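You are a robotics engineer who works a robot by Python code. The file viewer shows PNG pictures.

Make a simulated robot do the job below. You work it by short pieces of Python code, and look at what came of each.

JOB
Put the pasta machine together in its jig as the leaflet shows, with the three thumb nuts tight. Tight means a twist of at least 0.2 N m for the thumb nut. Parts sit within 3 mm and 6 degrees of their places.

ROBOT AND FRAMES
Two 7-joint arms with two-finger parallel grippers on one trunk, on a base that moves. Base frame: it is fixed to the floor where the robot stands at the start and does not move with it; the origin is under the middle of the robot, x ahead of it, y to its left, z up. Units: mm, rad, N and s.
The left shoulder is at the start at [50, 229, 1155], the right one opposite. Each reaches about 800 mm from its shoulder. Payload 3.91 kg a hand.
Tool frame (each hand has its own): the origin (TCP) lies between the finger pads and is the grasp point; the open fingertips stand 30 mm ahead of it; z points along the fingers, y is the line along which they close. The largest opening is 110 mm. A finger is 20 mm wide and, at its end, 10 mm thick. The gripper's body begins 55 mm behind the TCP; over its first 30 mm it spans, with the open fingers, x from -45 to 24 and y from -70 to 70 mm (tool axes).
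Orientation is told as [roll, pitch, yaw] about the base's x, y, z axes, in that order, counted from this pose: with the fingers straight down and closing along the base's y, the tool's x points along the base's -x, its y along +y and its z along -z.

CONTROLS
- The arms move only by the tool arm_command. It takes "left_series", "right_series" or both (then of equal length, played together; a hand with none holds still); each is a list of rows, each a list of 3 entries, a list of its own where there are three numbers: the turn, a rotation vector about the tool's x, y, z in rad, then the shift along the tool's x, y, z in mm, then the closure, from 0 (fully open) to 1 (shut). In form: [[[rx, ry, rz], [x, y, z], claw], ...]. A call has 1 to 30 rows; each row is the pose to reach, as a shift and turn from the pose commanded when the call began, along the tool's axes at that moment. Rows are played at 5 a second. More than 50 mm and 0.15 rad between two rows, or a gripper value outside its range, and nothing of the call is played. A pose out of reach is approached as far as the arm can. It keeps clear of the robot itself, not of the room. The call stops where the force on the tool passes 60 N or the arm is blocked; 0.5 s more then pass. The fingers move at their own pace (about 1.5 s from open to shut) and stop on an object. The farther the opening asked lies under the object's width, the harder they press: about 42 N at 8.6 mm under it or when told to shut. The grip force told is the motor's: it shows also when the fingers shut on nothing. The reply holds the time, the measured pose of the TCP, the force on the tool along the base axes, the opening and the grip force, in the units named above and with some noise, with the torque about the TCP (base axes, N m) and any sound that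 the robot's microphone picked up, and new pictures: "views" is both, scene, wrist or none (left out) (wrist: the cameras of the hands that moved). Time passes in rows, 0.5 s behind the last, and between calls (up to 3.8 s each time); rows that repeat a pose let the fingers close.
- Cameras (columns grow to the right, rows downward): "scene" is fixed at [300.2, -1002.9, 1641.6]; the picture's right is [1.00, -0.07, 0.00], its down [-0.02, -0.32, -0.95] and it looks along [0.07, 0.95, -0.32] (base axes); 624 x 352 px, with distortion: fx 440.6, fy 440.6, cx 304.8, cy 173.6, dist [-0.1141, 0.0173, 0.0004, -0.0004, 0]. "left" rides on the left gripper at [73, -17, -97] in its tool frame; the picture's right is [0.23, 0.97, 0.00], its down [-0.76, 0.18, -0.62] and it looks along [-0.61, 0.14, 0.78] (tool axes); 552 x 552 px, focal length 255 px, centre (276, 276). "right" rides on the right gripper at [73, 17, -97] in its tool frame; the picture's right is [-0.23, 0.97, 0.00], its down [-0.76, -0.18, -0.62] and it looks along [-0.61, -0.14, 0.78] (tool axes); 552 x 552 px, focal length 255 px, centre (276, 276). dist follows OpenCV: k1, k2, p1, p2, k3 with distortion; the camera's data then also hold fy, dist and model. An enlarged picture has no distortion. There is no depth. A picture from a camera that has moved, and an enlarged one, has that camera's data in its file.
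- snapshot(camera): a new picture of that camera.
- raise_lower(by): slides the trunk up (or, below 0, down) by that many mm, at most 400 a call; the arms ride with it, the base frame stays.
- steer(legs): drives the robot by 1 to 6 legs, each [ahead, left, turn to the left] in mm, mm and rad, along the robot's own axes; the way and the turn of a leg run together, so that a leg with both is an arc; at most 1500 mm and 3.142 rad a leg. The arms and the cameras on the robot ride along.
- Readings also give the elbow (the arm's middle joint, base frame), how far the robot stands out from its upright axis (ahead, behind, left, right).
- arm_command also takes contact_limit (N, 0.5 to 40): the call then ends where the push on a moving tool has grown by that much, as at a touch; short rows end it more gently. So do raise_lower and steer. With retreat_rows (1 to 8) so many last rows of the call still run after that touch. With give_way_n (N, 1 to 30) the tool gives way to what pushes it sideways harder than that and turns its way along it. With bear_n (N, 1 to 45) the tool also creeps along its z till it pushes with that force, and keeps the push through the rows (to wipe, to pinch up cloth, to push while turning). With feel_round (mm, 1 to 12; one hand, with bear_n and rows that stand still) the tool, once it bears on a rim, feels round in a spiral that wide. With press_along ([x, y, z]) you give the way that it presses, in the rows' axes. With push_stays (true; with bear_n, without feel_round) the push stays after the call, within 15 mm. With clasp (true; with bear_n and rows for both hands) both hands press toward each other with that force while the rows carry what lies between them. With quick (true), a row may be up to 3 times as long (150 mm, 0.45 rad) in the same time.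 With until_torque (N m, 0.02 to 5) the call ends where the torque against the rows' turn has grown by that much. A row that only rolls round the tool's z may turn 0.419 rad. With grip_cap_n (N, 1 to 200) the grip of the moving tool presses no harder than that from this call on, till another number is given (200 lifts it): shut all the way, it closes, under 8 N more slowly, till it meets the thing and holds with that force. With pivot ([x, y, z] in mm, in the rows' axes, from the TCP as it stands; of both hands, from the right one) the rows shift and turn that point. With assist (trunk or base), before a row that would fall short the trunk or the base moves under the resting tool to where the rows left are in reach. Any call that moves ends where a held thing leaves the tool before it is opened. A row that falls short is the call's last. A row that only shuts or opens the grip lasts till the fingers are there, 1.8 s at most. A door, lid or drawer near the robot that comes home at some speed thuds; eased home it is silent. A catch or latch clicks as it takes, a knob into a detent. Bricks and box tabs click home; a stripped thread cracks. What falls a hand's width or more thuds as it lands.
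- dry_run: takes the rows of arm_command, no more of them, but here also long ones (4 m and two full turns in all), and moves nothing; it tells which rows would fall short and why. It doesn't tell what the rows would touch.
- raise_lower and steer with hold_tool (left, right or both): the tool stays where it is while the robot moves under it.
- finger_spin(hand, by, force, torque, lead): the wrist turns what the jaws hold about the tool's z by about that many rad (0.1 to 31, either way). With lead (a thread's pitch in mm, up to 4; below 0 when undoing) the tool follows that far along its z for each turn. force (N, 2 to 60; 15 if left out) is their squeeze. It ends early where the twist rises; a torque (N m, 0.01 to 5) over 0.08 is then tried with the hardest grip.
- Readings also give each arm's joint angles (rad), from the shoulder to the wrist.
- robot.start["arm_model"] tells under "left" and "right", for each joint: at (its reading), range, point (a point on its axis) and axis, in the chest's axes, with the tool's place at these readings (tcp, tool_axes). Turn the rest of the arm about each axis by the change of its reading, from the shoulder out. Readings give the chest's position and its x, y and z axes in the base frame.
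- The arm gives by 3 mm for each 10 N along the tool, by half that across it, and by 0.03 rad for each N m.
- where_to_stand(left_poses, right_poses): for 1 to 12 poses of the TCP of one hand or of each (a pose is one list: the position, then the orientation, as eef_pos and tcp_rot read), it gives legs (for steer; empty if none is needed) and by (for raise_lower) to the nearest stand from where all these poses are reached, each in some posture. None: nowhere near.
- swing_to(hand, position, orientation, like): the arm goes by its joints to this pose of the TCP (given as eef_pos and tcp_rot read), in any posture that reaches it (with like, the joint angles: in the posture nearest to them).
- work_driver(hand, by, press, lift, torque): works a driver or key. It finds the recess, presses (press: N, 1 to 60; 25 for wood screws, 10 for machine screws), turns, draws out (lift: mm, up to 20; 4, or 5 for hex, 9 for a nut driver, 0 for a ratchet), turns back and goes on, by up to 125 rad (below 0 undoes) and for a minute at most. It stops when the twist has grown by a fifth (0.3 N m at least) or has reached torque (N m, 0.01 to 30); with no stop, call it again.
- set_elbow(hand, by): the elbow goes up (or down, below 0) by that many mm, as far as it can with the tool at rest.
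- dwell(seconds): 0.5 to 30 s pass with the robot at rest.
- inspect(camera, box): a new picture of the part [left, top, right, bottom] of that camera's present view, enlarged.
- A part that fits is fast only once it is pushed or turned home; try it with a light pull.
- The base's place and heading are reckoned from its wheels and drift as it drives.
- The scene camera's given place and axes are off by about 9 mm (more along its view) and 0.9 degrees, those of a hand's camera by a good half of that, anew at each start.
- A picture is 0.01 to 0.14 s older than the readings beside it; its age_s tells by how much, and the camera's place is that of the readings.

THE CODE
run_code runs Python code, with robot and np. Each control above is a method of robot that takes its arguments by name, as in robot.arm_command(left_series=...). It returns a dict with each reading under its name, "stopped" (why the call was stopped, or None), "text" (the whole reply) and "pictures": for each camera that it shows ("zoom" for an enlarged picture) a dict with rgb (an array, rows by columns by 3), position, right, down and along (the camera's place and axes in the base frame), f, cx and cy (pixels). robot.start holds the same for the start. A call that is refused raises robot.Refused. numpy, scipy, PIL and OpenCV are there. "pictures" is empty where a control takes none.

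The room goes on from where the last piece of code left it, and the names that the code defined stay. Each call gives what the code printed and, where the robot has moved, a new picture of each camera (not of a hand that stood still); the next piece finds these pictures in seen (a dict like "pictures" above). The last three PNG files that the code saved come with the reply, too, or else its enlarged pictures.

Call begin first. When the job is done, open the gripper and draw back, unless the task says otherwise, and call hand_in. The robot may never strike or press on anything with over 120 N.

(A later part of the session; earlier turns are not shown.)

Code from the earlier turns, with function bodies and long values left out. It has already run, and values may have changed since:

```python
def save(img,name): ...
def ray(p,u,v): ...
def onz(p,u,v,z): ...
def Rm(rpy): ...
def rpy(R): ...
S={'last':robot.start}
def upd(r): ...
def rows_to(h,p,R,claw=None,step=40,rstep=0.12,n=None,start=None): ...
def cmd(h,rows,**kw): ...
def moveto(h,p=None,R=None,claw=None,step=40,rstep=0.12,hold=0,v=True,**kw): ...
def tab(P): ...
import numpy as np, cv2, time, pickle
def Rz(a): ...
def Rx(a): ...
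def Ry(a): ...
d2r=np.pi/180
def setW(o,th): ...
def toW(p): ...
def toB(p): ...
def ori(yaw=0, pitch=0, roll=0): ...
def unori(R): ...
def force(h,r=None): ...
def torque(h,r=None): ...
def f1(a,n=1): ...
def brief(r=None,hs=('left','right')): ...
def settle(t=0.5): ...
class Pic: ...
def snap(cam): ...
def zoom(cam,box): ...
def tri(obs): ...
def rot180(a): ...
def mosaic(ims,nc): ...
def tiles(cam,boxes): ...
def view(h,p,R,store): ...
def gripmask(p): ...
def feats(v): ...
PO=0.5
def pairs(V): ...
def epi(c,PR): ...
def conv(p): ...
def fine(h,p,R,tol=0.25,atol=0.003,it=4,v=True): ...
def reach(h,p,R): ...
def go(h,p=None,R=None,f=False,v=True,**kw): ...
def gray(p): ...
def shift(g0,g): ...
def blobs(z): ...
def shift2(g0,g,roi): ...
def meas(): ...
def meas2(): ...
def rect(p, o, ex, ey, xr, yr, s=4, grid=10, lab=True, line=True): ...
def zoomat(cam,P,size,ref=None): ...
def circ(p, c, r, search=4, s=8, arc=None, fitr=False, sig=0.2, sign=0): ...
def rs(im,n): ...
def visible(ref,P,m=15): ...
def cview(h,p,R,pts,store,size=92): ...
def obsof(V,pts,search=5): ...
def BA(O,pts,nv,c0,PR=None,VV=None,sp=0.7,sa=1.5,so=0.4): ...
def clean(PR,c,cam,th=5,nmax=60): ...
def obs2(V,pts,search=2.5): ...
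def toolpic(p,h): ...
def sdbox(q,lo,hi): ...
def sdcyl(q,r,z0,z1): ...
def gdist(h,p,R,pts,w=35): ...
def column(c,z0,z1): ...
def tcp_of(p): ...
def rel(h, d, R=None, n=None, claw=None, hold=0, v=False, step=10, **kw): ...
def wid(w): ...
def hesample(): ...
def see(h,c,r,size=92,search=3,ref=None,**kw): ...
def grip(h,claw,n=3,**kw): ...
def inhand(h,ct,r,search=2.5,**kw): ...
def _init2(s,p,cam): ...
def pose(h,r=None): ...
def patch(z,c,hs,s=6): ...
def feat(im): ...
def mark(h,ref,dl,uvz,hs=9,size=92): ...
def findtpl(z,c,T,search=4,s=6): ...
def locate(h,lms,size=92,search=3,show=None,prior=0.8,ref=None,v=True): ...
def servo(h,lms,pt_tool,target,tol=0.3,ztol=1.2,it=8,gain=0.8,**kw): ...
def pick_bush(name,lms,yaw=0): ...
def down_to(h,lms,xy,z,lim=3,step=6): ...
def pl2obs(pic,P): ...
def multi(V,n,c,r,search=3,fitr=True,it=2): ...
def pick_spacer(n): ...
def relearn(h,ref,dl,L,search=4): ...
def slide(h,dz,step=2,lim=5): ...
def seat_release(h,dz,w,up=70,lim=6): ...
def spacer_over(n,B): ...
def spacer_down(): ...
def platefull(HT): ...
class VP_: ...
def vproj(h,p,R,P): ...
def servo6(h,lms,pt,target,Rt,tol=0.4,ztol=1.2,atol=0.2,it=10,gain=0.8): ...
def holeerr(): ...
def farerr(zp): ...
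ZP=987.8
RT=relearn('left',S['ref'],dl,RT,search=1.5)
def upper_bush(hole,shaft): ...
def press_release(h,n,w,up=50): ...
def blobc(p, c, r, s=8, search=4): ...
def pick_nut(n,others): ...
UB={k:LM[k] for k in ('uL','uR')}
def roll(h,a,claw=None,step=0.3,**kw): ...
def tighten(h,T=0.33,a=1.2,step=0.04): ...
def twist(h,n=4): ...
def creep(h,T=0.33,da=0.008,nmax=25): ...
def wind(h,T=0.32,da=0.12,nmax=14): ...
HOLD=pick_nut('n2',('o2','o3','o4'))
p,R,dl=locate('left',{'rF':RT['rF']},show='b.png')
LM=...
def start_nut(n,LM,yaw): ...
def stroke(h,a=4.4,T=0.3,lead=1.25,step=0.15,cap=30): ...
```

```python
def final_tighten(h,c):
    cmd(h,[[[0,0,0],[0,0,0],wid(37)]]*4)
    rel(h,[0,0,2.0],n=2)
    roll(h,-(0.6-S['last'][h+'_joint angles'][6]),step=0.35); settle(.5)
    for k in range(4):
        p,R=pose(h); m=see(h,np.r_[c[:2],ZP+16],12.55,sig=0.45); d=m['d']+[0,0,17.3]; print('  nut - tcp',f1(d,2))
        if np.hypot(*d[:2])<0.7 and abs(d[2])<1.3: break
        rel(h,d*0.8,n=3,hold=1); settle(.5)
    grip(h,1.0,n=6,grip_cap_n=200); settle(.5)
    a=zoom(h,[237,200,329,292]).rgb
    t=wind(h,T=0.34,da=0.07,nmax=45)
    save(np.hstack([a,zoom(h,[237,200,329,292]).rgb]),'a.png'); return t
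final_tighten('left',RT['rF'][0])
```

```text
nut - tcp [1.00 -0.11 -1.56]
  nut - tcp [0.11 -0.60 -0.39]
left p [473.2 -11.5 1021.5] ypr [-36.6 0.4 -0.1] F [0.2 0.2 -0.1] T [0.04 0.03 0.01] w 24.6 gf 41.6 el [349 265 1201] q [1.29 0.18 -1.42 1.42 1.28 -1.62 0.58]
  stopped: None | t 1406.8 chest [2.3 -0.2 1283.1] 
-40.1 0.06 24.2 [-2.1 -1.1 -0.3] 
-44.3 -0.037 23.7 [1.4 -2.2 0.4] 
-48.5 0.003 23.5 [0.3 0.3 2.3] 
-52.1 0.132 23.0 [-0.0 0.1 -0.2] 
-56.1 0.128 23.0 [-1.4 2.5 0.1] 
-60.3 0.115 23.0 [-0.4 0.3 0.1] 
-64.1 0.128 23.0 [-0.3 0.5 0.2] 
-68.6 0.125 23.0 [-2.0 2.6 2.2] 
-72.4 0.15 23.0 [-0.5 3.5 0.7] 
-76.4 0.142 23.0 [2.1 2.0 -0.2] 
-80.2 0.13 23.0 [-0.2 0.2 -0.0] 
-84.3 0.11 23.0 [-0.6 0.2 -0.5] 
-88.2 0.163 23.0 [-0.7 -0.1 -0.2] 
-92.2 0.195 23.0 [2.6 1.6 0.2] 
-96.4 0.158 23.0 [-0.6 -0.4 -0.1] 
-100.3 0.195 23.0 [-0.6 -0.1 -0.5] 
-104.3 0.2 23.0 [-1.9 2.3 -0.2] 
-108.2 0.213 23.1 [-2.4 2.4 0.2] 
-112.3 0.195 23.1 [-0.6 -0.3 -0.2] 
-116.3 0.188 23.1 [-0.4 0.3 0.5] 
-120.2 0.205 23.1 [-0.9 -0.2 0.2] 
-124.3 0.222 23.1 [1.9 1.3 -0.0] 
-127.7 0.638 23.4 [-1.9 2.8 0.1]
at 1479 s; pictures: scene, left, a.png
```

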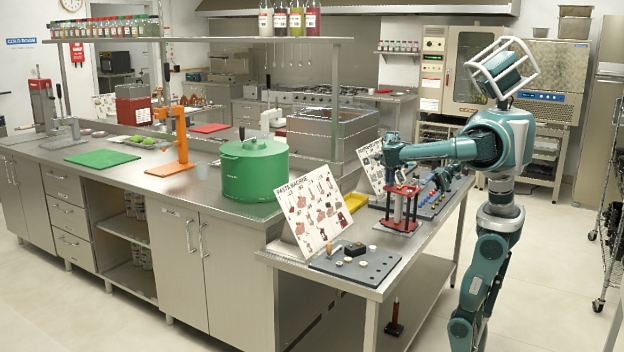

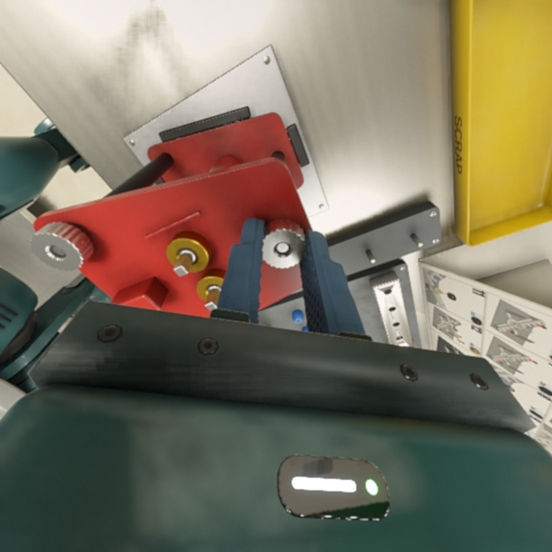

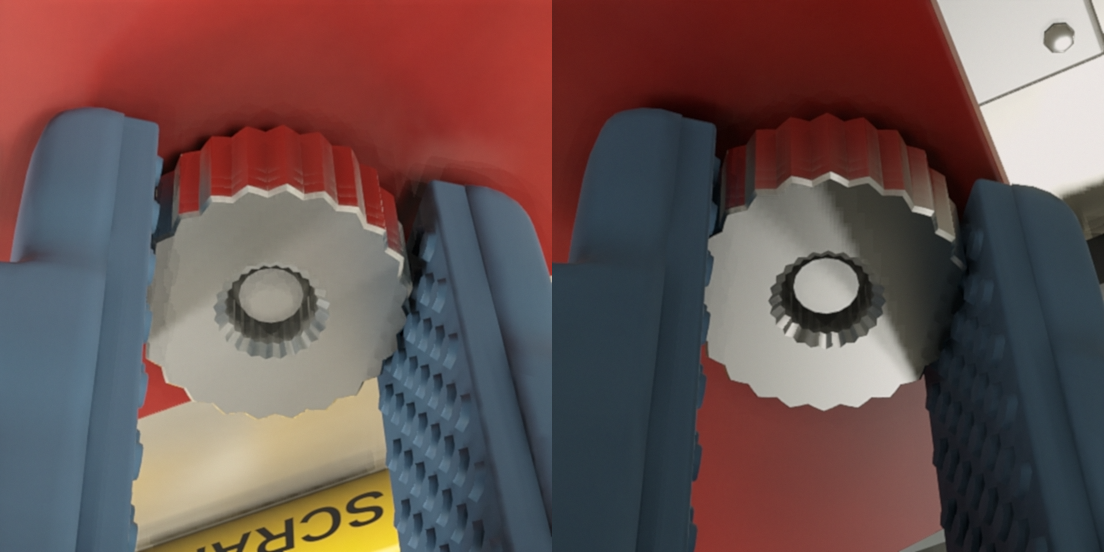

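```python
STD={'stopped','text','pictures','clock','robot x, y, heading','stands out','chest position','chest axes','trunk travel left (down, up)'}
def upd(r):
    S['last']=r
    ex={k:v for k,v in r.items() if k not in STD and not k.startswith(('left_','right_','stopped in')) and 'joints allow' not in k}
    if ex: print('  EXTRA',ex)
    return r
grip('left',wid(38),n=5)
r=rel('left',[0,0,60],step=5,contact_limit=5,v=True)
go('left',[420,150,1090],ori(-60,0),step=30)
go('left',[400,400,1050],ori(0,0),step=30)
HOLD=pick_nut('n3',('o2','o3','o4'))
go('left',[380,400,1090],ori(0,0),step=30)
go('right',[330,-230,930],ori(-25,0,60),step=15)
go('left',[362,-58,1080],ori(20,0),step=30); settle(1)
p,R,dl=locate('left',{'rR':RT['rR']},show='b.png')
```

```text
left p [474.6 -11.9 1021.4] ypr [-128.7 0.4 0.1] F [-0.2 0.2 -0.3] T [-0.01 0.02 -0.03] w 38.7 gf 0.0 el [351 264 1222] q [1.35 0.18 -1.50 1.41 1.35 -1.56 -1.02]
  stopped: None | t 1481.2 chest [3.0 0.4 1284.5] 
left p [473.9 -12.8 1081.6] ypr [-128.7 0.4 0.2] F [-0.2 -0.1 0.4] T [-0.01 -0.01 -0.01] w 38.7 gf 0.1 el [361 268 1249] q [1.46 0.18 -1.45 1.45 1.46 -1.65 -0.99]
  stopped: None | t 1484.2 chest [1.6 0.7 1279.4] 
left p [421.4 150.5 1091.6] ypr [-59.6 0.3 0.2] F [0.4 0.1 -0.2] T [0.01 -0.02 0.01] w 38.7 gf 0.1 el [292 424 1243] q [1.39 0.73 -1.36 1.96 1.48 -1.70 0.17]
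  stopped: None | t 1486.6 chest [2.2 1.3 1282.8] 
left p [400.2 397.7 1047.5] ypr [-0.4 -0.6 0.2] F [-0.1 -0.2 -0.5] T [-0.01 -0.02 -0.03] w 38.7 gf 0.1 el [131 531 1262] q [1.31 1.37 -1.40 1.90 1.50 -1.52 0.52]
  stopped: None | t 1488.9 chest [1.9 0.9 1276.3] 
left p [465.1 478.7 905.1] ypr [-0.0 0.2 0.2] F [0.7 -0.2 0.0] T [0.05 -0.03 0.00] w 41.4 gf 0.1 el [185 500 1205] q [1.07 1.14 -1.46 1.28 1.46 -1.19 0.16]
  stopped: None | t 1490.9 chest [1.7 0.9 1276.3] 
locate left tcp [463.78 478.25 904.94] corr [0.00 0.00 0.00] res {}
   n3 [463.25 477.39 831.80] moved [1.48 0.64 0.00]
locate left tcp [463.78 478.25 904.94] corr [0.00 0.00 -0.00] res {'n3': 0.0}
  err [1.86 -1.15 -6.45] ang [-0.04 0.14 -0.03] corr [1.47 0.94 1.06]
  err [-0.60 1.16 -0.33] ang [-0.17 0.19 -0.02] corr [0.72 0.88 0.63]
  err [0.75 -0.83 -0.44] ang [-0.16 0.25 -0.02] corr [1.79 1.22 1.37]
  err [0.21 0.02 -0.67] ang [-0.17 0.26 -0.08] corr [0.70 0.22 0.48]
left p [464.6 478.0 849.7] ypr [0.2 -0.3 -0.1] F [-0.1 0.1 -0.2] T [-0.01 0.01 0.02] w 24.2 gf 24.7 el [198 490 1185] q [1.01 1.04 -1.51 1.14 1.49 -1.07 0.11]
  stopped: None | t 1500.0 chest [2.2 1.1 1276.2] 
locate left tcp [462.60 477.88 848.74] corr [0.00 0.00 0.00] res {}
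top centre in tool [0.73 -0.60 16.94]
left p [463.0 476.1 859.6] ypr [0.2 -0.3 -0.1] F [0.2 0.1 -0.9] T [0.00 0.00 -0.03] w 24.2 gf 24.5 el [196 491 1193] q [1.03 1.07 -1.50 1.18 1.48 -1.09 0.13]
  stopped: None | t 1502.1 chest [2.2 1.1 1276.2] 
in hand [0.79 -0.18 16.94] 0.66
left p [379.1 400.6 1093.5] ypr [-0.2 0.4 0.1] F [0.2 0.5 -0.3] T [0.00 0.04 -0.01] w 24.2 gf 23.9 el [107 534 1266] q [1.34 1.46 -1.30 1.99 1.56 -1.62 0.53]
  stopped: None | t 1505.9 chest [2.2 1.1 1276.4] 
right p [329.6 -231.7 929.3] ypr [-24.9 0.3 60.3] F [0.1 -0.9 -0.2] T [0.02 -0.06 -0.02] w 109.7 gf 0.1 el [16 -510 1148] q [-0.40 1.15 -0.25 2.01 -1.08 0.55 -3.03]
  stopped: None | t 1506.9 chest [0.6 0.6 1276.4] 
left p [364.6 -56.9 1074.5] ypr [20.1 -0.1 0.3] F [-0.5 0.3 0.6] T [-0.03 0.00 -0.01] w 24.2 gf 24.2 el [358 239 1232] q [1.41 0.10 -1.46 1.74 1.43 -1.70 1.98]
  stopped: None | t 1510.5 chest [3.4 0.9 1280.6] 
locate left tcp [364.54 -57.83 1074.20] corr [-0.10 0.37 0.06] res {'rR': 0.01}
at 1511 s; pictures: scene, right, left, marks.png, a.png, b.png
```

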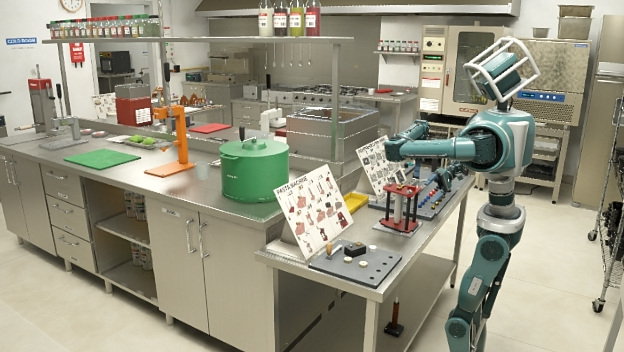

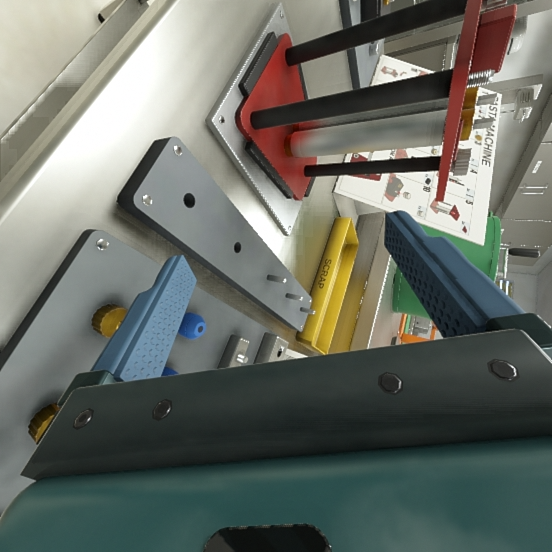

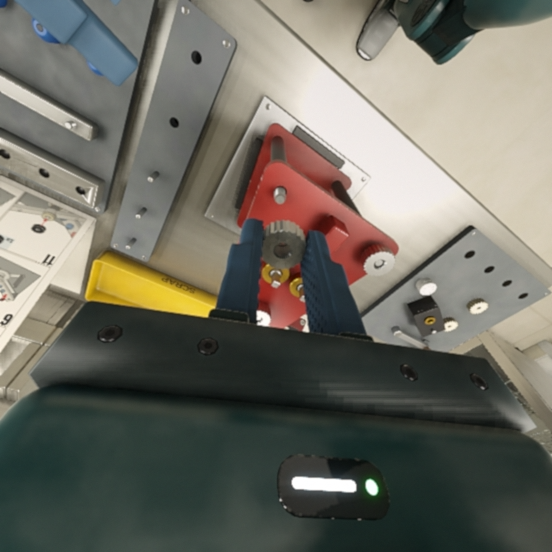

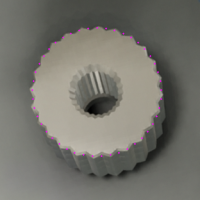

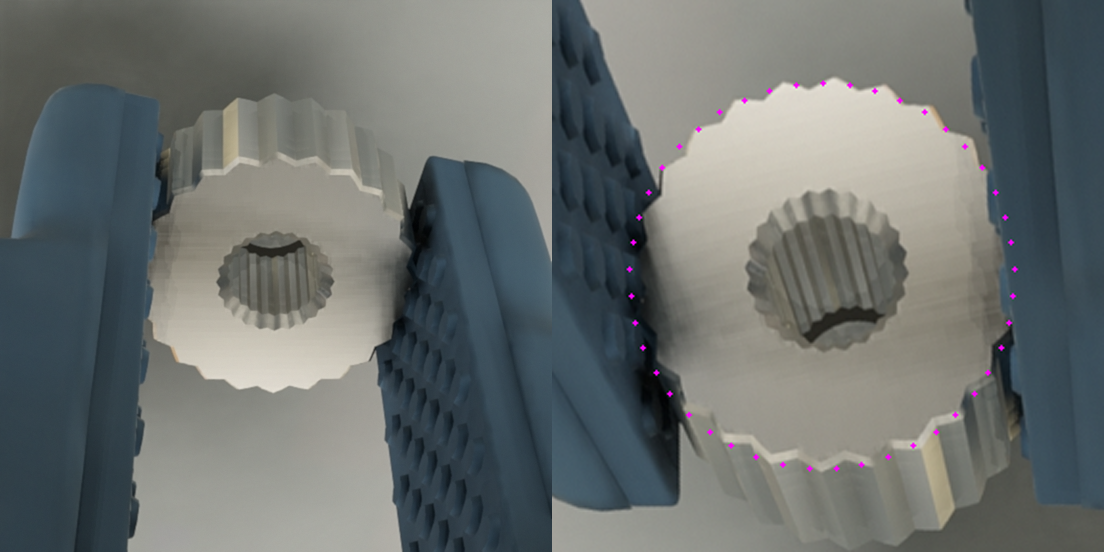

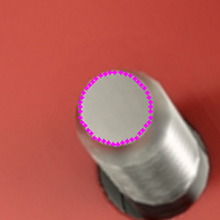

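```python
ref=S['ref']
LM=mark('left',ref,dl,[(274,127,818.5),(196,57,822),(174,122,822)],hs=12)
LM.update(relearn('left',ref,dl,{'nL':(np.r_[RT['rL'][0][:2],ZP+16],12.55,dict(sig=0.45))},search=2))
HOLD=np.array([0.6,-0.4,17.2])
start_nut('rR',LM,20)
for k in range(5):
    r=stroke('left')
    if r['stopped']: break
save(np.rot90(zoomat('right',RT['rR'][0]-[0,0,5],80).rgb),'c.png')
```

```text
nL [360.46 37.21 1003.80] moved [1.32 -0.80 0.00]
  err [-4.48 -3.28 -37.13] ang [-0.14 -0.06 -0.02] corr [-0.09 0.35 0.08]
  err [1.08 0.91 -1.04] ang [-0.16 -0.12 -0.10] corr [1.46 0.08 0.05]
  err [-0.05 -0.17 -0.80] ang [-0.08 -0.01 -0.07] corr [0.84 0.79 0.05]
  err [-0.05 -0.17 -1.80] corr [0.84 0.79 0.05]
  err [0.40 -0.71 -0.76] corr [0.74 0.13 -0.23]
  err [0.81 0.54 -0.64] corr [-0.09 0.21 -1.09]
  err [-0.18 0.20 -1.50] corr [-0.12 1.37 -0.32]
left p [361.4 -61.0 1029.4] ypr [20.1 -0.1 0.2] F [0.1 0.1 -0.7] T [0.01 -0.01 -0.01] w 24.2 gf 24.7 el [351 238 1206] q [1.33 0.09 -1.52 1.73 1.34 -1.63 1.97]
  stopped: None | t 1523.5 chest [3.4 1.1 1280.6] 
locate left tcp [360.05 -61.10 1029.78] corr [1.40 0.50 -0.67] res {'t0': 0.11, 't1': 0.08, 't2': 0.13, 'nL': 0.17}
nut bottom - tip [-0.00 0.03 -4.31]
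  err [0.00 -0.03 -0.69] corr [1.40 0.50 -0.67]
left p [360.7 -61.5 1025.6] ypr [20.1 -0.1 0.2] F [-0.2 0.1 1.0] T [-0.01 0.03 0.01] w 24.3 gf 24.0 el [352 237 1204] q [1.32 0.09 -1.53 1.72 1.33 -1.62 1.97]
  stopped: None | t 1526.1 chest [3.2 1.1 1280.7] 
locate left tcp [359.80 -61.08 1024.87] corr [-0.65 -0.33 -1.84] res {'t0': 0.11, 't1': 0.09, 't2': 0.17, 'nL': 0.18}
nut bottom - tip [-0.25 0.00 -9.22]
left p [360.2 -60.0 1023.9] ypr [127.8 0.1 0.1] F [-4.0 0.3 3.3] T [-0.01 0.00 0.03] w 23.2 gf 24.2 el [362 236 1244] q [1.46 0.09 -1.67 1.72 1.45 -1.48 -2.41]
  stopped: None | t 1531.0 chest [0.6 1.3 1279.9] 
stroke 4.34 p [359.2 -61.6 1021.0] F [-3.4 1.0 0.5] T [-0.05 -0.02 0.03] w 23.3 
stroke 4.34 p [359.6 -60.5 1021.9] F [-2.2 1.4 -0.5] T [0.00 -0.04 -0.01] w 25.0 
stroke 4.34 p [360.1 -62.3 1020.4] F [-2.5 -1.7 -0.2] T [0.02 -0.01 0.01] w 23.4 
stroke 3.33 p [360.8 -61.3 1019.3] F [0.3 -1.0 0.3] T [0.00 0.01 -0.21] w 23.3 stopped in row 24 (left hand): the torque grew by the amount asked; th
at 1587 s; pictures: scene, left, a.png, b.png, c.png
```

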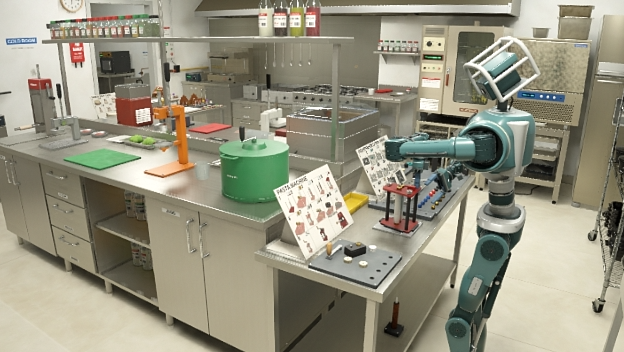

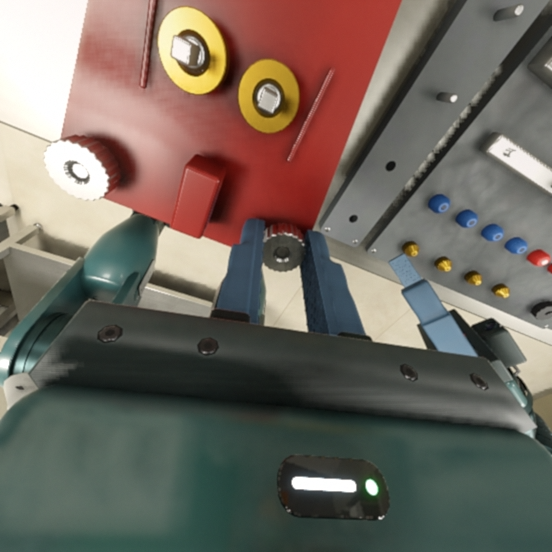

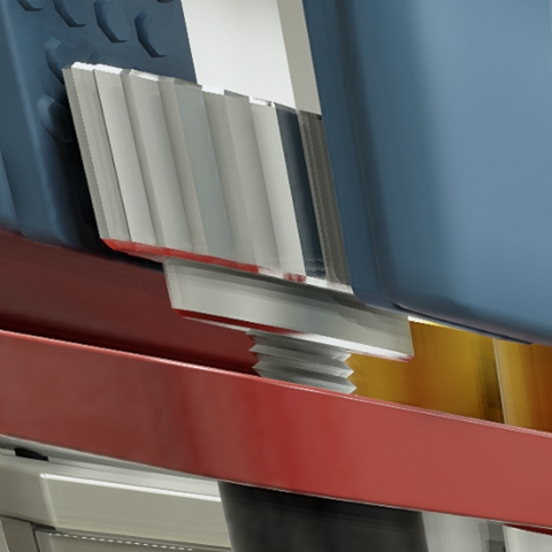

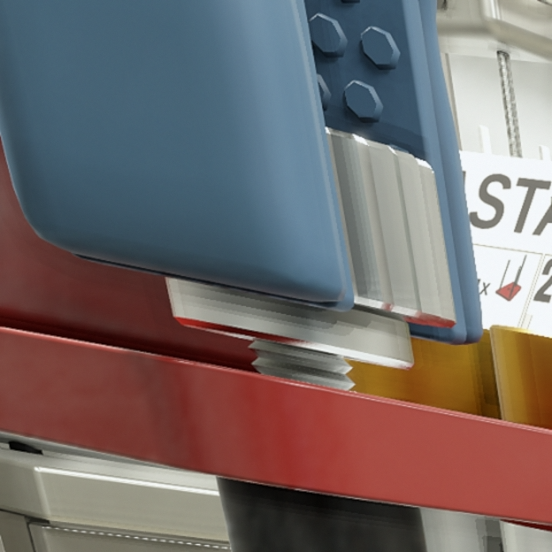

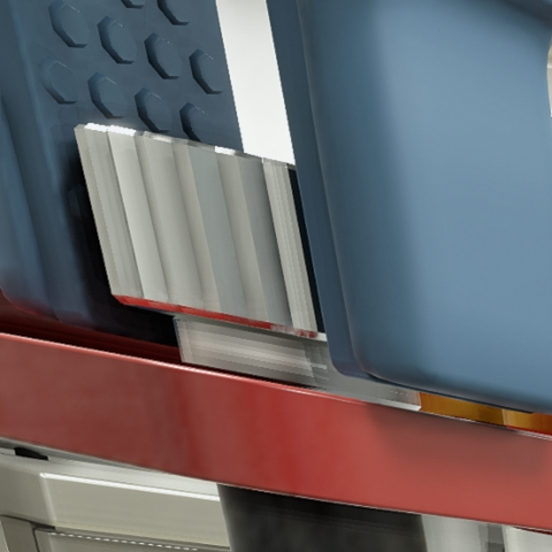

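```python
def wind(h,T=0.34,da=0.1,nmax=60):
    t=0;out=[]
    for k in range(nmax):
        if S['last'][h+'_joint angles'][6]<-2.8: print('wrist at its end'); break
        r=roll(h,da if t<0.19 else 0.035,step=0.02); t=twist(h); out.append(f"{unori(pose(h)[1])[0]:.0f}:{t:.2f}")
        if t>T: break
    print(' '.join(out)); return t
final_tighten('left',RT['rR'][0])
```

```text
nut - tcp [-1.29 -1.20 -1.14]
  nut - tcp [0.58 -0.42 -0.70]
  nut - tcp [-0.67 1.10 1.14]
  nut - tcp [-0.44 0.58 0.89]
left p [359.9 -60.6 1021.5] ypr [-59.2 0.2 -0.2] F [1.2 0.6 0.1] T [-0.00 -0.04 -0.02] w 24.5 gf 42.2 el [354 239 1200] q [1.31 0.10 -1.53 1.73 1.31 -1.62 0.58]
  stopped: None | t 1598.2 chest [1.5 0.2 1281.0] 
-63:0.10 -67:0.01 -71:-0.04 -75:0.01 -79:0.12 -83:0.12 -87:0.12 -91:0.11 -95:0.12 -99:0.14 -103:0.15 -107:0.15 -111:0.15 -115:0.16 -119:0.15 -123:0.18 -127:0.16 -131:0.20 -133:0.21 -135:0.19 -137:0.21 -139:0.20 -141:0.21 -143:0.23 -144:0.66
at 1674 s; pictures: scene, left, a.png
```

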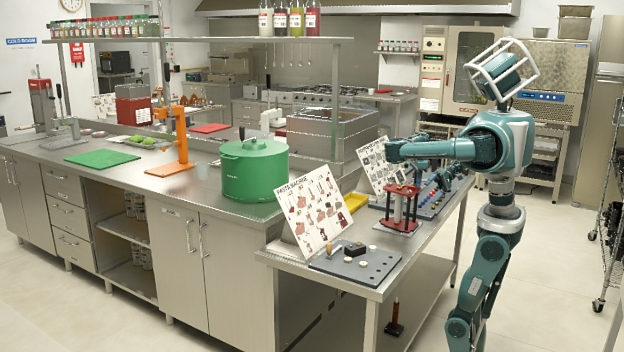

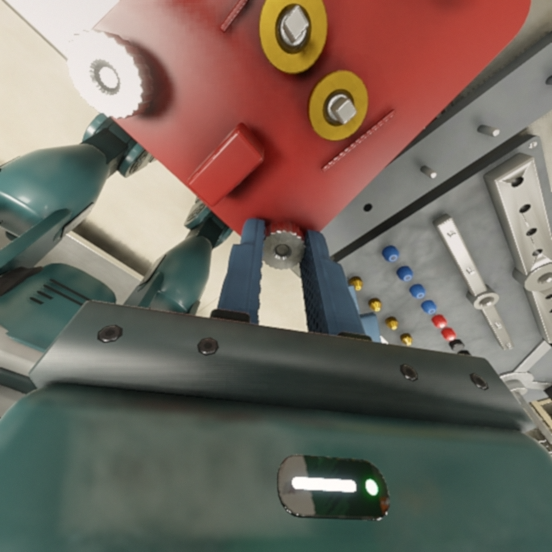

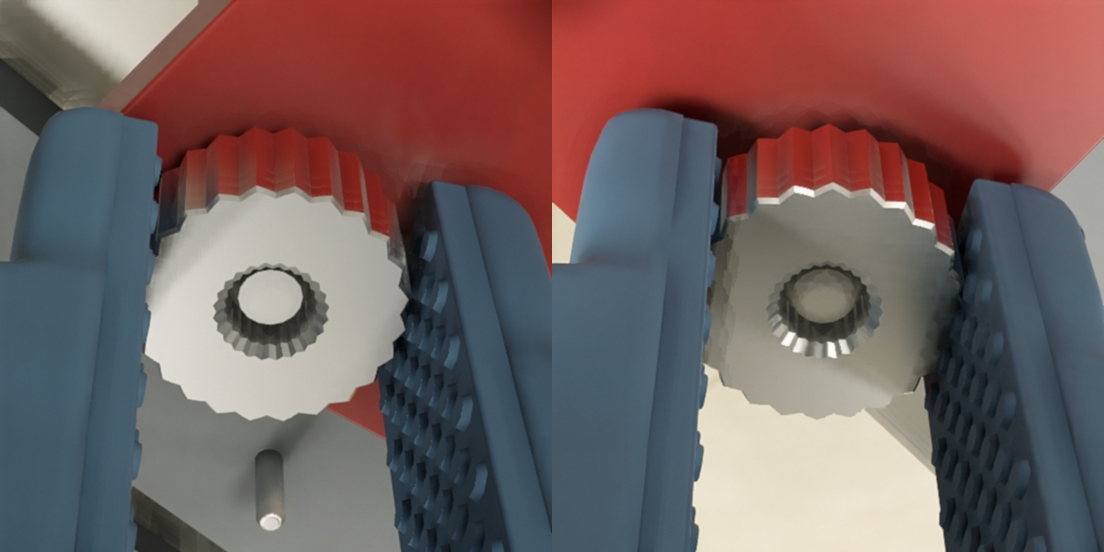

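```python
grip('left',wid(38),n=5)
r=rel('left',[0,0,65],step=5,contact_limit=5,v=True)
go('left',[402,-84,1100],ori(-90,0),step=30,claw=0.0); settle(1)
NL={k:(np.r_[RT[n][0][:2],ZP+16],12.55,dict(sig=0.45)) for k,n in (('nL','rL'),('nR','rR'),('nF','rF'))}
p,R,dl=locate('left',{k:NL[k] for k in ('nR','nF')},show='b.png'); ref=S['ref']
def squarefit(z,c,a,search=2.5,angs=np.arange(-45,45,1.),sig=0.12,s=14):
    # level square of side a near c: centre, angle (deg, W), overlay
    c=np.array(c,float); h=a*0.75+search+2
    im=rect(z,c,[1,0,0],[0,1,0],(-h,h),(-h,h),s=s,grid=0).astype(np.float32)
    g=cv2.GaussianBlur(np.log(im+20),(0,0),sig*s); gx=cv2.Sobel(g,cv2.CV_32F,1,0)/8*s; gy=-cv2.Sobel(g,cv2.CV_32F,0,1)/8*s
    t=np.linspace(-.4,.4,11)*a
    def pts(th,a_):
        P=[];N=[]
        for k in range(4):
            n=np.array([np.cos(th+k*np.pi/2),np.sin(th+k*np.pi/2)]); P.append(n*a_/2+t[:,None]*[-n[1],n[0]]); N.append(np.tile(n,(len(t),1)))
        return np.vstack(P),np.vstack(N)
    def run(xs,ys,ths,as_):
        X,Y=[q.ravel() for q in np.meshgrid(xs,ys)]; best=(-1,)
        for th in ths:
          for a_ in as_:
            P,N=pts(th*d2r,a_); U=((X[:,None]+P[:,0]+h)*s-.5).astype(np.float32);V=((h-Y[:,None]-P[:,1])*s-.5).astype(np.float32)
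            G=cv2.remap(gx,U,V,1)*N[None,:,0,None]+cv2.remap(gy,U,V,1)*N[None,:,1,None]
            v=np.sqrt(np.linalg.norm(G,axis=2)+1e-4).mean(1); i=v.argmax()
            if v[i]>best[0]: best=(v[i],X[i],Y[i],th,a_)
        return best
    q=np.arange(-search,search+.01,.15); v,x,y,th,a_=run(q,q,angs,[a])
    q=np.arange(-.2,.21,.04); v,x,y,th,a_=run(x+q,y+q,th+np.arange(-1.5,1.6,.25),a+np.arange(-.3,.31,.1))
    ov=np.ascontiguousarray(im.astype(np.uint8)); P,N=pts(th*d2r,a_)
    for u,w in P: cv2.circle(ov,(int(round((x+u+h)*s-.5)),int(round((h-y-w)*s-.5))),1,(255,0,255),-1)
    return c+[x,y,0],th,a_,np.ascontiguousarray(np.rot90(ov))
SQ={};ims=[]
for n,c in (('L',[419.5,3.5,1011.5]),('R',[419.5,-26.5,1011.5])):
    z=zoomat('left',np.array(c)-dl,92,ref); cc,th,a_,ov=squarefit(z,np.array(c)-dl,5.7); SQ[n]=(cc+dl,th); print(n,f1(cc+dl,2),th,round(a_,2)); ims.append(rs(ov,400))
save(np.hstack(ims),'a.png')
```

```text
left p [358.2 -60.8 1021.2] ypr [-145.4 -0.0 0.0] F [0.4 -0.1 -0.3] T [0.03 -0.00 0.00] w 38.2 gf 0.1 el [359 240 1224] q [1.40 0.10 -1.61 1.73 1.39 -1.54 -0.90]
  stopped: None | t 1675.5 chest [1.6 0.9 1278.5] 
left p [360.8 -59.7 1086.5] ypr [-145.4 -0.0 0.0] F [-0.5 -0.0 -1.4] T [0.00 0.01 -0.01] w 38.2 gf 0.1 el [361 237 1259] q [1.50 0.10 -1.51 1.75 1.51 -1.63 -0.89]
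  stopped: None | t 1678.5 chest [2.1 1.1 1281.8] 
left p [401.4 -84.6 1100.5] ypr [-89.7 -0.0 -0.4] F [-0.6 0.1 1.3] T [-0.01 0.02 0.03] w 109.4 gf 0.1 el [358 214 1265] q [1.50 0.01 -1.48 1.52 1.50 -1.66 -0.06]
  stopped: None | t 1680.6 chest [1.4 0.1 1283.7] 
locate left tcp [400.35 -84.45 1101.37] corr [-0.08 1.36 -0.11] res {'nR': 0.62, 'nF': 0.66}
L [420.07 4.04 1011.50] 0.25 5.7
R [419.48 -26.41 1011.50] 0.0 5.7
at 1682 s; pictures: scene, left, b.png, a.png
```

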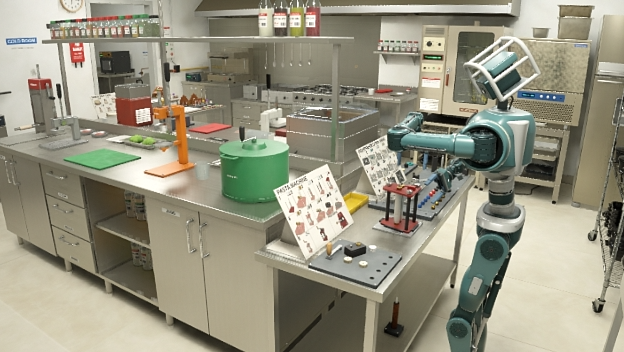

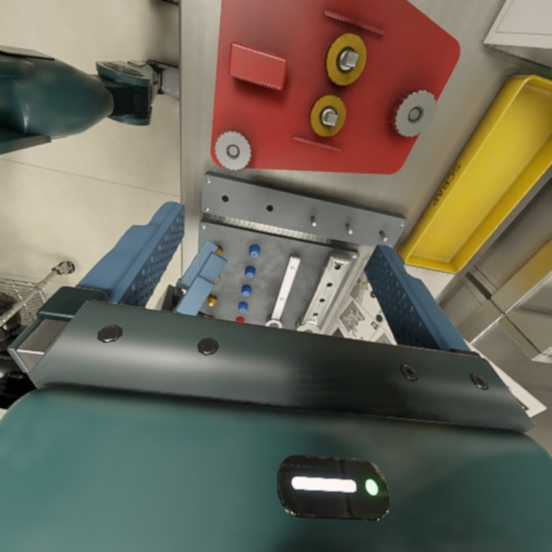

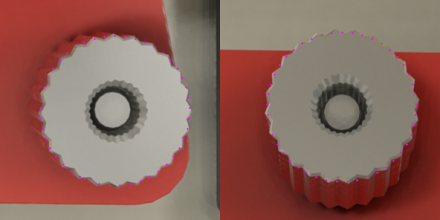

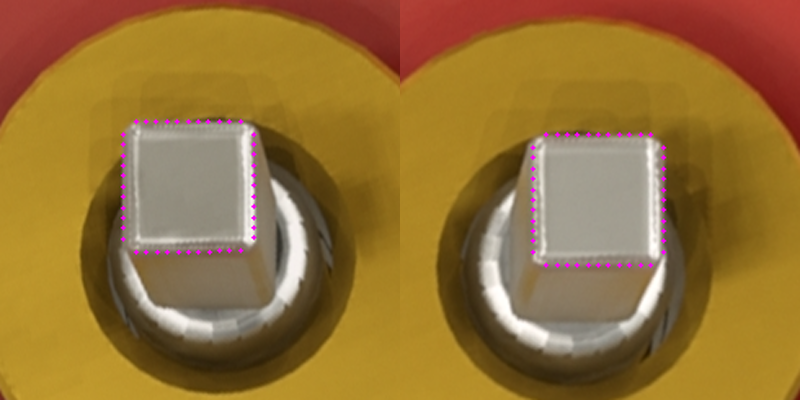

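```python
go('left',[420,200,1100],ori(-40,0),step=30)
go('left',[470,440,950],ori(0,0),step=30); settle(1)
def teeth(z,c,r=15.2):
    a=np.radians(np.arange(0,360,0.5)); P=np.array(c)+np.c_[r*np.cos(a),r*np.sin(a),0*a]; uv=(z.proj(P)-PO).astype(np.float32)
    v=cv2.remap(z.rgb,uv[None,:,0],uv[None,:,1],1)[0].astype(float).mean(1); v=v-v.mean()
    F={n:np.sum(v*np.exp(1j*n*a)) for n in range(14,26)}; n=max(F,key=lambda k:abs(F[k]))
    return n,np.degrees(np.angle(F[n]))/n
GP={};ims=[]
ref=snap('left')
for n,c in (('g1',[388,427,828.3]),('g2',[452.5,428,828.3])):
    z=zoomat('left',c,92,ref); cc,th,a_,ov=squarefit(z,c,6.6,search=3); N,ph=teeth(z,cc); GP[n]=dict(c=cc,th=th,N=N,ph=ph); print(n,f1(cc,2),'square',th,round(a_,2),'teeth',N,'first tooth at',round(ph,1))
    ims+=[rs(ov,400),rect(z,cc,[0,-1,0],[1,0,0],(-20,20),(-20,20),s=10,grid=5,line=False)]
save(np.hstack(ims),'a.png')
```

```text
left p [418.6 201.0 1102.1] ypr [-40.2 0.2 -0.3] F [-0.2 -0.4 0.1] T [0.01 -0.02 -0.02] w 109.4 gf 0.0 el [262 459 1262] q [1.47 0.89 -1.40 1.99 1.55 -1.67 0.39]
  stopped: None | t 1684.1 chest [2.4 1.5 1279.2] 
left p [472.6 440.0 947.4] ypr [0.3 0.3 0.3] F [-0.2 -0.3 1.0] T [-0.01 0.02 0.04] w 109.4 gf 0.1 el [189 503 1224] q [1.19 1.14 -1.50 1.42 1.45 -1.27 0.29]
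  stopped: None | t 1686.6 chest [2.6 1.6 1279.6] 
g1 [388.60 427.60 828.30] square -43.0 6.6 teeth 19 first tooth at -5.1
g2 [452.84 428.26 828.30] square -0.25 6.6 teeth 19 first tooth at 4.7
at 1688 s; pictures: scene, left, a.png
```

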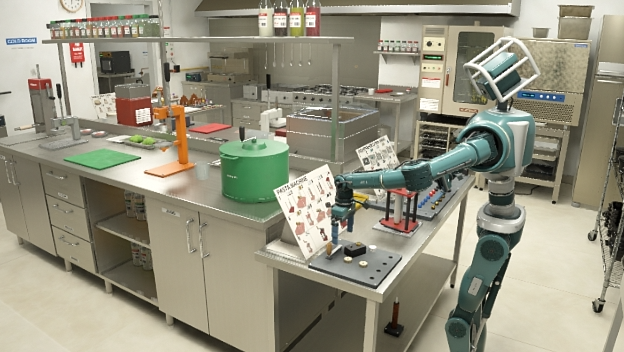

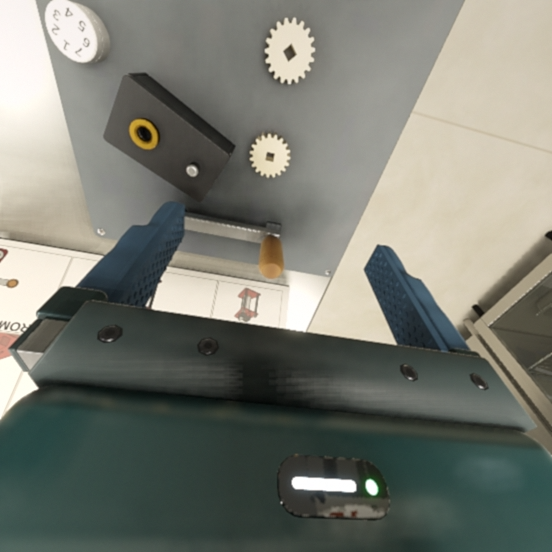

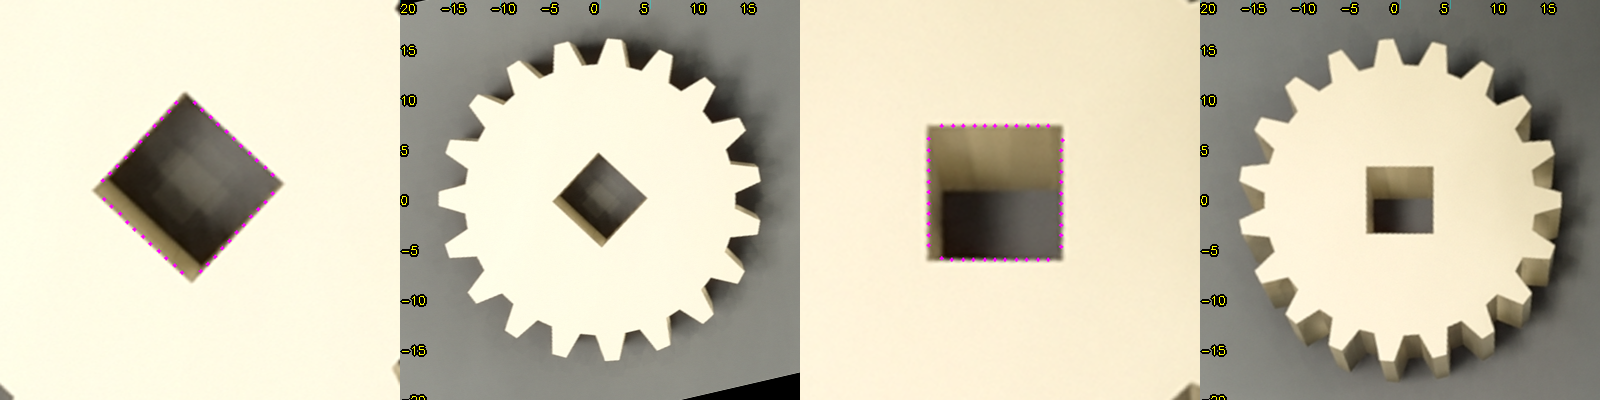

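```python
CV=[]
CP={'handle':([522,447,890],9),'hub':([520,352,845],9),'bush':([460,340,850],9),'pin':([478,378,860],4),'cov':([460,355,845],0)}
for p,o in [([560,400,1000],(0,0,0)),([480,400,990],(0,0,0)),([500,360,990],(-80,0,0)),([420,400,990],(0,30,0))]:
    cview('left',p,ori(*o),CP,CV,size=130)
save(mosaic([d['ref'].rgb[:330] for d in CV],2),'a.png')
```

```text
[557.1 398.0 1001.8] [0.2 -0.1 0.1] ['handle', 'hub', 'bush', 'pin', 'cov']
[480.1 398.8 987.6] [-0.3 -0.3 -0.1] ['handle', 'hub', 'bush', 'pin', 'cov']
[500.5 362.9 991.8] [-79.8 0.2 0.0] ['handle', 'hub', 'bush', 'pin', 'cov']
[419.5 399.7 992.0] [-0.0 30.3 0.3] ['handle', 'hub', 'bush', 'pin', 'cov']
at 1701 s; pictures: scene, left, a.png
```

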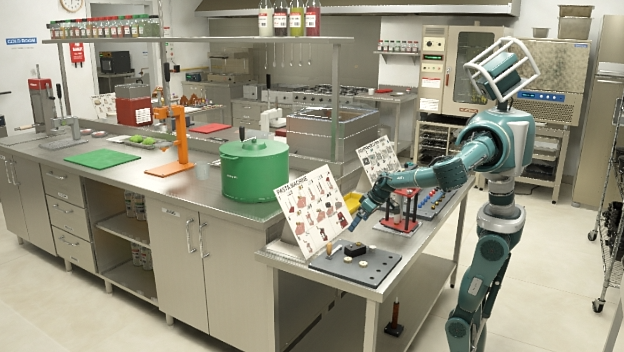

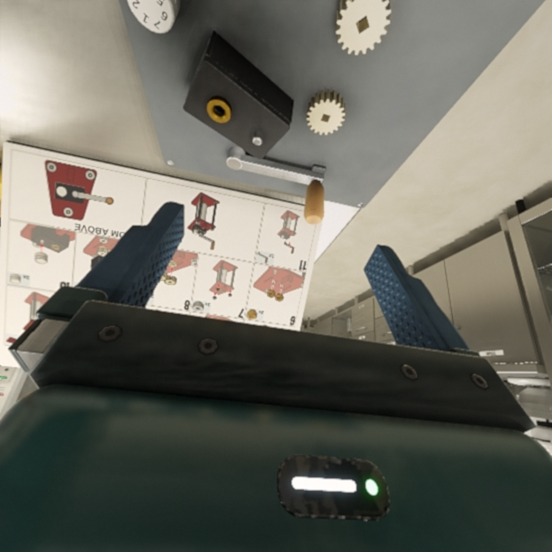

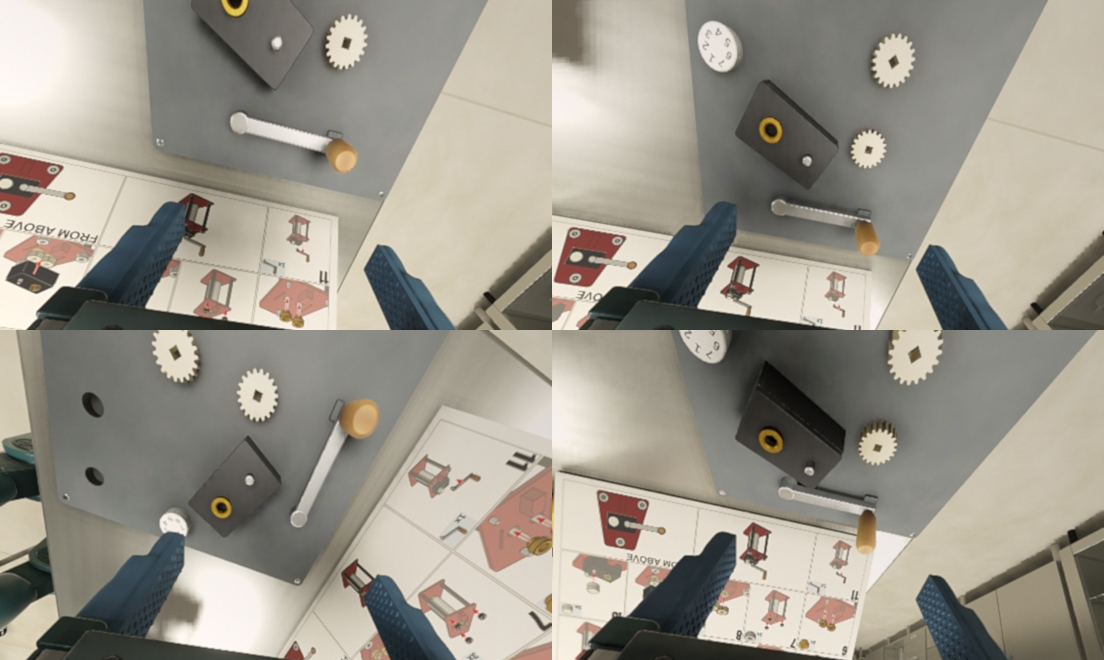

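```python
import inspect as _i
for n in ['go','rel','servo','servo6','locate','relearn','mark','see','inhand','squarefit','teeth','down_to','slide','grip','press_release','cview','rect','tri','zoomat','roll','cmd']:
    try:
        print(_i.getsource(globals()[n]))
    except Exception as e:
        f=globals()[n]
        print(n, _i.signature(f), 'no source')
print(CP)
print(pose('left'),pose('right'))
```

```text
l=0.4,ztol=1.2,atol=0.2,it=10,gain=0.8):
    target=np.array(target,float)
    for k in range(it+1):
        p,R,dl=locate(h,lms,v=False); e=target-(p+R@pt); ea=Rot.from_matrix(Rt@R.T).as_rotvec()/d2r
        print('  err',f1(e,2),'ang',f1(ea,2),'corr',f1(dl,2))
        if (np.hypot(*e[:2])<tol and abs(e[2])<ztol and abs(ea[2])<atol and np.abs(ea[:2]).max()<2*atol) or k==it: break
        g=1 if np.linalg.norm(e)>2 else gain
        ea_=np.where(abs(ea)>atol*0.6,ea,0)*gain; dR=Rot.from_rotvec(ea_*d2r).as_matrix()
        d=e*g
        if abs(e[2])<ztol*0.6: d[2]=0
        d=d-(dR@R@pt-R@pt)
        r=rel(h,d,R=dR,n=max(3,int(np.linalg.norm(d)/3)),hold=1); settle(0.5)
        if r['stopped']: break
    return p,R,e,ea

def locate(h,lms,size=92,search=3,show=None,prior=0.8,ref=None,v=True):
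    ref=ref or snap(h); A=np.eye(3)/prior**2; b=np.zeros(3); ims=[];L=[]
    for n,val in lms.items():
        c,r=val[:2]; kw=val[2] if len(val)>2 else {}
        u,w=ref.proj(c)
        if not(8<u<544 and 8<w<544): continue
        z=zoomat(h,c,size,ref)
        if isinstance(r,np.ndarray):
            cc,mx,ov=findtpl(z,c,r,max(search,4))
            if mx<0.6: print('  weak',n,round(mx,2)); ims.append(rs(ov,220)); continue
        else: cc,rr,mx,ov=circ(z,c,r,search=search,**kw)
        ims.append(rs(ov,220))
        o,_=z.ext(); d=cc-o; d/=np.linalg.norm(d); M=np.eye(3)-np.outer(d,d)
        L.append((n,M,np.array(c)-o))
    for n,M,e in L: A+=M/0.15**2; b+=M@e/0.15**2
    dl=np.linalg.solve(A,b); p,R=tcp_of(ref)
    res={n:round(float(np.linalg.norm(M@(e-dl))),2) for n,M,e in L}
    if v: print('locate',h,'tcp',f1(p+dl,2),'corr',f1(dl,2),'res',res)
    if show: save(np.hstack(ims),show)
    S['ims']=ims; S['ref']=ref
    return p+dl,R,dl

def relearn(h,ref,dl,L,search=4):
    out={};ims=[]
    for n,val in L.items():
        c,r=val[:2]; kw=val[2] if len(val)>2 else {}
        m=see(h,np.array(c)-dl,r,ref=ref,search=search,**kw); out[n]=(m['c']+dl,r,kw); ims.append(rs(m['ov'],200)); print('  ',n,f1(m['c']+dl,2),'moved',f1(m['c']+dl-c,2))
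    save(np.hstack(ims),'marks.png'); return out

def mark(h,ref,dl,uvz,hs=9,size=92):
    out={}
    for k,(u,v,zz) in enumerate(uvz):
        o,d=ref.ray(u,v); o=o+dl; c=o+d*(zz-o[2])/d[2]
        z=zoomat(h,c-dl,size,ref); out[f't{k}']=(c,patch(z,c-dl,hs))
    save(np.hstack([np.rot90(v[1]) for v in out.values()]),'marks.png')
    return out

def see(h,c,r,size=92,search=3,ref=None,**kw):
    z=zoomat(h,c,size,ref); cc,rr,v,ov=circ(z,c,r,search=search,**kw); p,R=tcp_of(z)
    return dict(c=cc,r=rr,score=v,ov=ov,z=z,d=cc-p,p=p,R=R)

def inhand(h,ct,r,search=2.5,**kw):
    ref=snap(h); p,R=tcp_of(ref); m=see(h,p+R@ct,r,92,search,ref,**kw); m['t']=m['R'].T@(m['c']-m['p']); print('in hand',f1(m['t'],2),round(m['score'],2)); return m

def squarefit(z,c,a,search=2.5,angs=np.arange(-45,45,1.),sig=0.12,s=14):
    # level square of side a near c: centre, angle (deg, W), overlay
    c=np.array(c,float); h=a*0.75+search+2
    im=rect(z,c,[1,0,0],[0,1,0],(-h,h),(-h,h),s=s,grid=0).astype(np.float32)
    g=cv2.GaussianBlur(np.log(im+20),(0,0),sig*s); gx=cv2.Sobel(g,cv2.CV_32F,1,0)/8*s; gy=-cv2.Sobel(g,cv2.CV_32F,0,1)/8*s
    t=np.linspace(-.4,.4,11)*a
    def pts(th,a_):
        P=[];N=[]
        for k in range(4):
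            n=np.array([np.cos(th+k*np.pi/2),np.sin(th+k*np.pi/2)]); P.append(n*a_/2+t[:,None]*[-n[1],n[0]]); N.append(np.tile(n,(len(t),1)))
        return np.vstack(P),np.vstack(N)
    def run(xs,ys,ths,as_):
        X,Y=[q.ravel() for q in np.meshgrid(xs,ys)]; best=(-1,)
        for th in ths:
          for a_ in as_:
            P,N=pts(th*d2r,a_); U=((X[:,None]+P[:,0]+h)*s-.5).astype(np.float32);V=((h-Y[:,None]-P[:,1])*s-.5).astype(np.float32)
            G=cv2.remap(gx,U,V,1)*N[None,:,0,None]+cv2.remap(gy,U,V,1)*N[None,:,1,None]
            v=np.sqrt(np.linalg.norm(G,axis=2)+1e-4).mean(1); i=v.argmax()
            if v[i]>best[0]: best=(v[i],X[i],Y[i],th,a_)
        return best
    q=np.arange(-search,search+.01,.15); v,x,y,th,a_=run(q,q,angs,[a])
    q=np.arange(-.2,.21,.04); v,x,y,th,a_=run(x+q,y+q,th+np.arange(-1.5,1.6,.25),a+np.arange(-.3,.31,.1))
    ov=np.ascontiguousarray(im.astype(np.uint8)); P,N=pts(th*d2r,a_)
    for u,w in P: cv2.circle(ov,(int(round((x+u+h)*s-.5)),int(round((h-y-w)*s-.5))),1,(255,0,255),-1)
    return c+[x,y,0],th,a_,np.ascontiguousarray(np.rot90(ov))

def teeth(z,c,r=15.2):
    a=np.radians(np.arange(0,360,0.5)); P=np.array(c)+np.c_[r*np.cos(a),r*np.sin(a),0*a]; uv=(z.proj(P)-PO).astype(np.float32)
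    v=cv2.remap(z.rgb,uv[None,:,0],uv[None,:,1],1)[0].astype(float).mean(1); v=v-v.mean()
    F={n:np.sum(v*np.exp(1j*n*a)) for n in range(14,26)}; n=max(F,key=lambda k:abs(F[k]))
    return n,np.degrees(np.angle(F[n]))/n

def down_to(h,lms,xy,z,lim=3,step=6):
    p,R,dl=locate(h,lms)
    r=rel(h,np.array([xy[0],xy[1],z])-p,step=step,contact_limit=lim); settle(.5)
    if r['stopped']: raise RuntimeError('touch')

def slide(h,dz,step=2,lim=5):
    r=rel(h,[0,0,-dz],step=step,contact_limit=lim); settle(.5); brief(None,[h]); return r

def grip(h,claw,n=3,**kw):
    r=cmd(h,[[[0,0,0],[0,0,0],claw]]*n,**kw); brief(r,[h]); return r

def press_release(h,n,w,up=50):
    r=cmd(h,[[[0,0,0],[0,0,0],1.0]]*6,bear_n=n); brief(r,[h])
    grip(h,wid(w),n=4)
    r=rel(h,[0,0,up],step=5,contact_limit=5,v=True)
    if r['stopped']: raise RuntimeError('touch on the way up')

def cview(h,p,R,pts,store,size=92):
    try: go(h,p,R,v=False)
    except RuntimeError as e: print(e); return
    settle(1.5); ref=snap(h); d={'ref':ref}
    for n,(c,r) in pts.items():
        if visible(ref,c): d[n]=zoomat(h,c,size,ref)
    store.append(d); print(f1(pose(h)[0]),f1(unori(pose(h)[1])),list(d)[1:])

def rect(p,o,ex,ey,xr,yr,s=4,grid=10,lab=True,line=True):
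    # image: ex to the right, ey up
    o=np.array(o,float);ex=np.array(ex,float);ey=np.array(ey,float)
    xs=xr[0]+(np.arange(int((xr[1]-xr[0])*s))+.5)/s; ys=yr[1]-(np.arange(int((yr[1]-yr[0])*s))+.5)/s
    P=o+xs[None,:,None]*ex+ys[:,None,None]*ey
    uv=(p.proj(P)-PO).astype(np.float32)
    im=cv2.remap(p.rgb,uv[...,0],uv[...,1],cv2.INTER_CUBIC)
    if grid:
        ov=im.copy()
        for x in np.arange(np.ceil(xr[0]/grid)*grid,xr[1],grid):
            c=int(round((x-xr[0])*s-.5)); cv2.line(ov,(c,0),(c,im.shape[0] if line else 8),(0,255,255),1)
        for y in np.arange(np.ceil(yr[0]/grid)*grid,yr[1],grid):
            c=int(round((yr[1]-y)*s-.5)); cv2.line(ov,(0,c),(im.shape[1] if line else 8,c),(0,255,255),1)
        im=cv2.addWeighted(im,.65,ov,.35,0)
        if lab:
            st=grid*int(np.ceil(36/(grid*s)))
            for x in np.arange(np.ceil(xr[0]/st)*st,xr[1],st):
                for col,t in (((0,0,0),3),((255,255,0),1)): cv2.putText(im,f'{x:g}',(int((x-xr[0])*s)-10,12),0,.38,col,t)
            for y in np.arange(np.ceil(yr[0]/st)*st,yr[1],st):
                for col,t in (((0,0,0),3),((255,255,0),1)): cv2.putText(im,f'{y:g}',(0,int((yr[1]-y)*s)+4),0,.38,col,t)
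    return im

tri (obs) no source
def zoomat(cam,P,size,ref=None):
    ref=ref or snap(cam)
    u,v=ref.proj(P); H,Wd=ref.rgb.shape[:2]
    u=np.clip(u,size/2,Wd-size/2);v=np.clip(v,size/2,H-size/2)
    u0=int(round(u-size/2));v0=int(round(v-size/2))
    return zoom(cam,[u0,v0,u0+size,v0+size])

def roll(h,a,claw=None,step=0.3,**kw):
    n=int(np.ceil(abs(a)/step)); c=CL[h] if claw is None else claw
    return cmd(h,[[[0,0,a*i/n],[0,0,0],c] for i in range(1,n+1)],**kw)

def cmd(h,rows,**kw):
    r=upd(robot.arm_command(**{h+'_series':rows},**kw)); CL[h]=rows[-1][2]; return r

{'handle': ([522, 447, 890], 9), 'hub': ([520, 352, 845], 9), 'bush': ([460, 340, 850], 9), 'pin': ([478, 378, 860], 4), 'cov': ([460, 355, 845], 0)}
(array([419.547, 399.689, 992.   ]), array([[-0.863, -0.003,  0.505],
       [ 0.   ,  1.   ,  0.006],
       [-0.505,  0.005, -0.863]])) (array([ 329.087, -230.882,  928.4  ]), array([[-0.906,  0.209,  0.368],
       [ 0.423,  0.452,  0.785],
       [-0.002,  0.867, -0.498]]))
at 1701 s; pictures: none, as the robot has not moved
```

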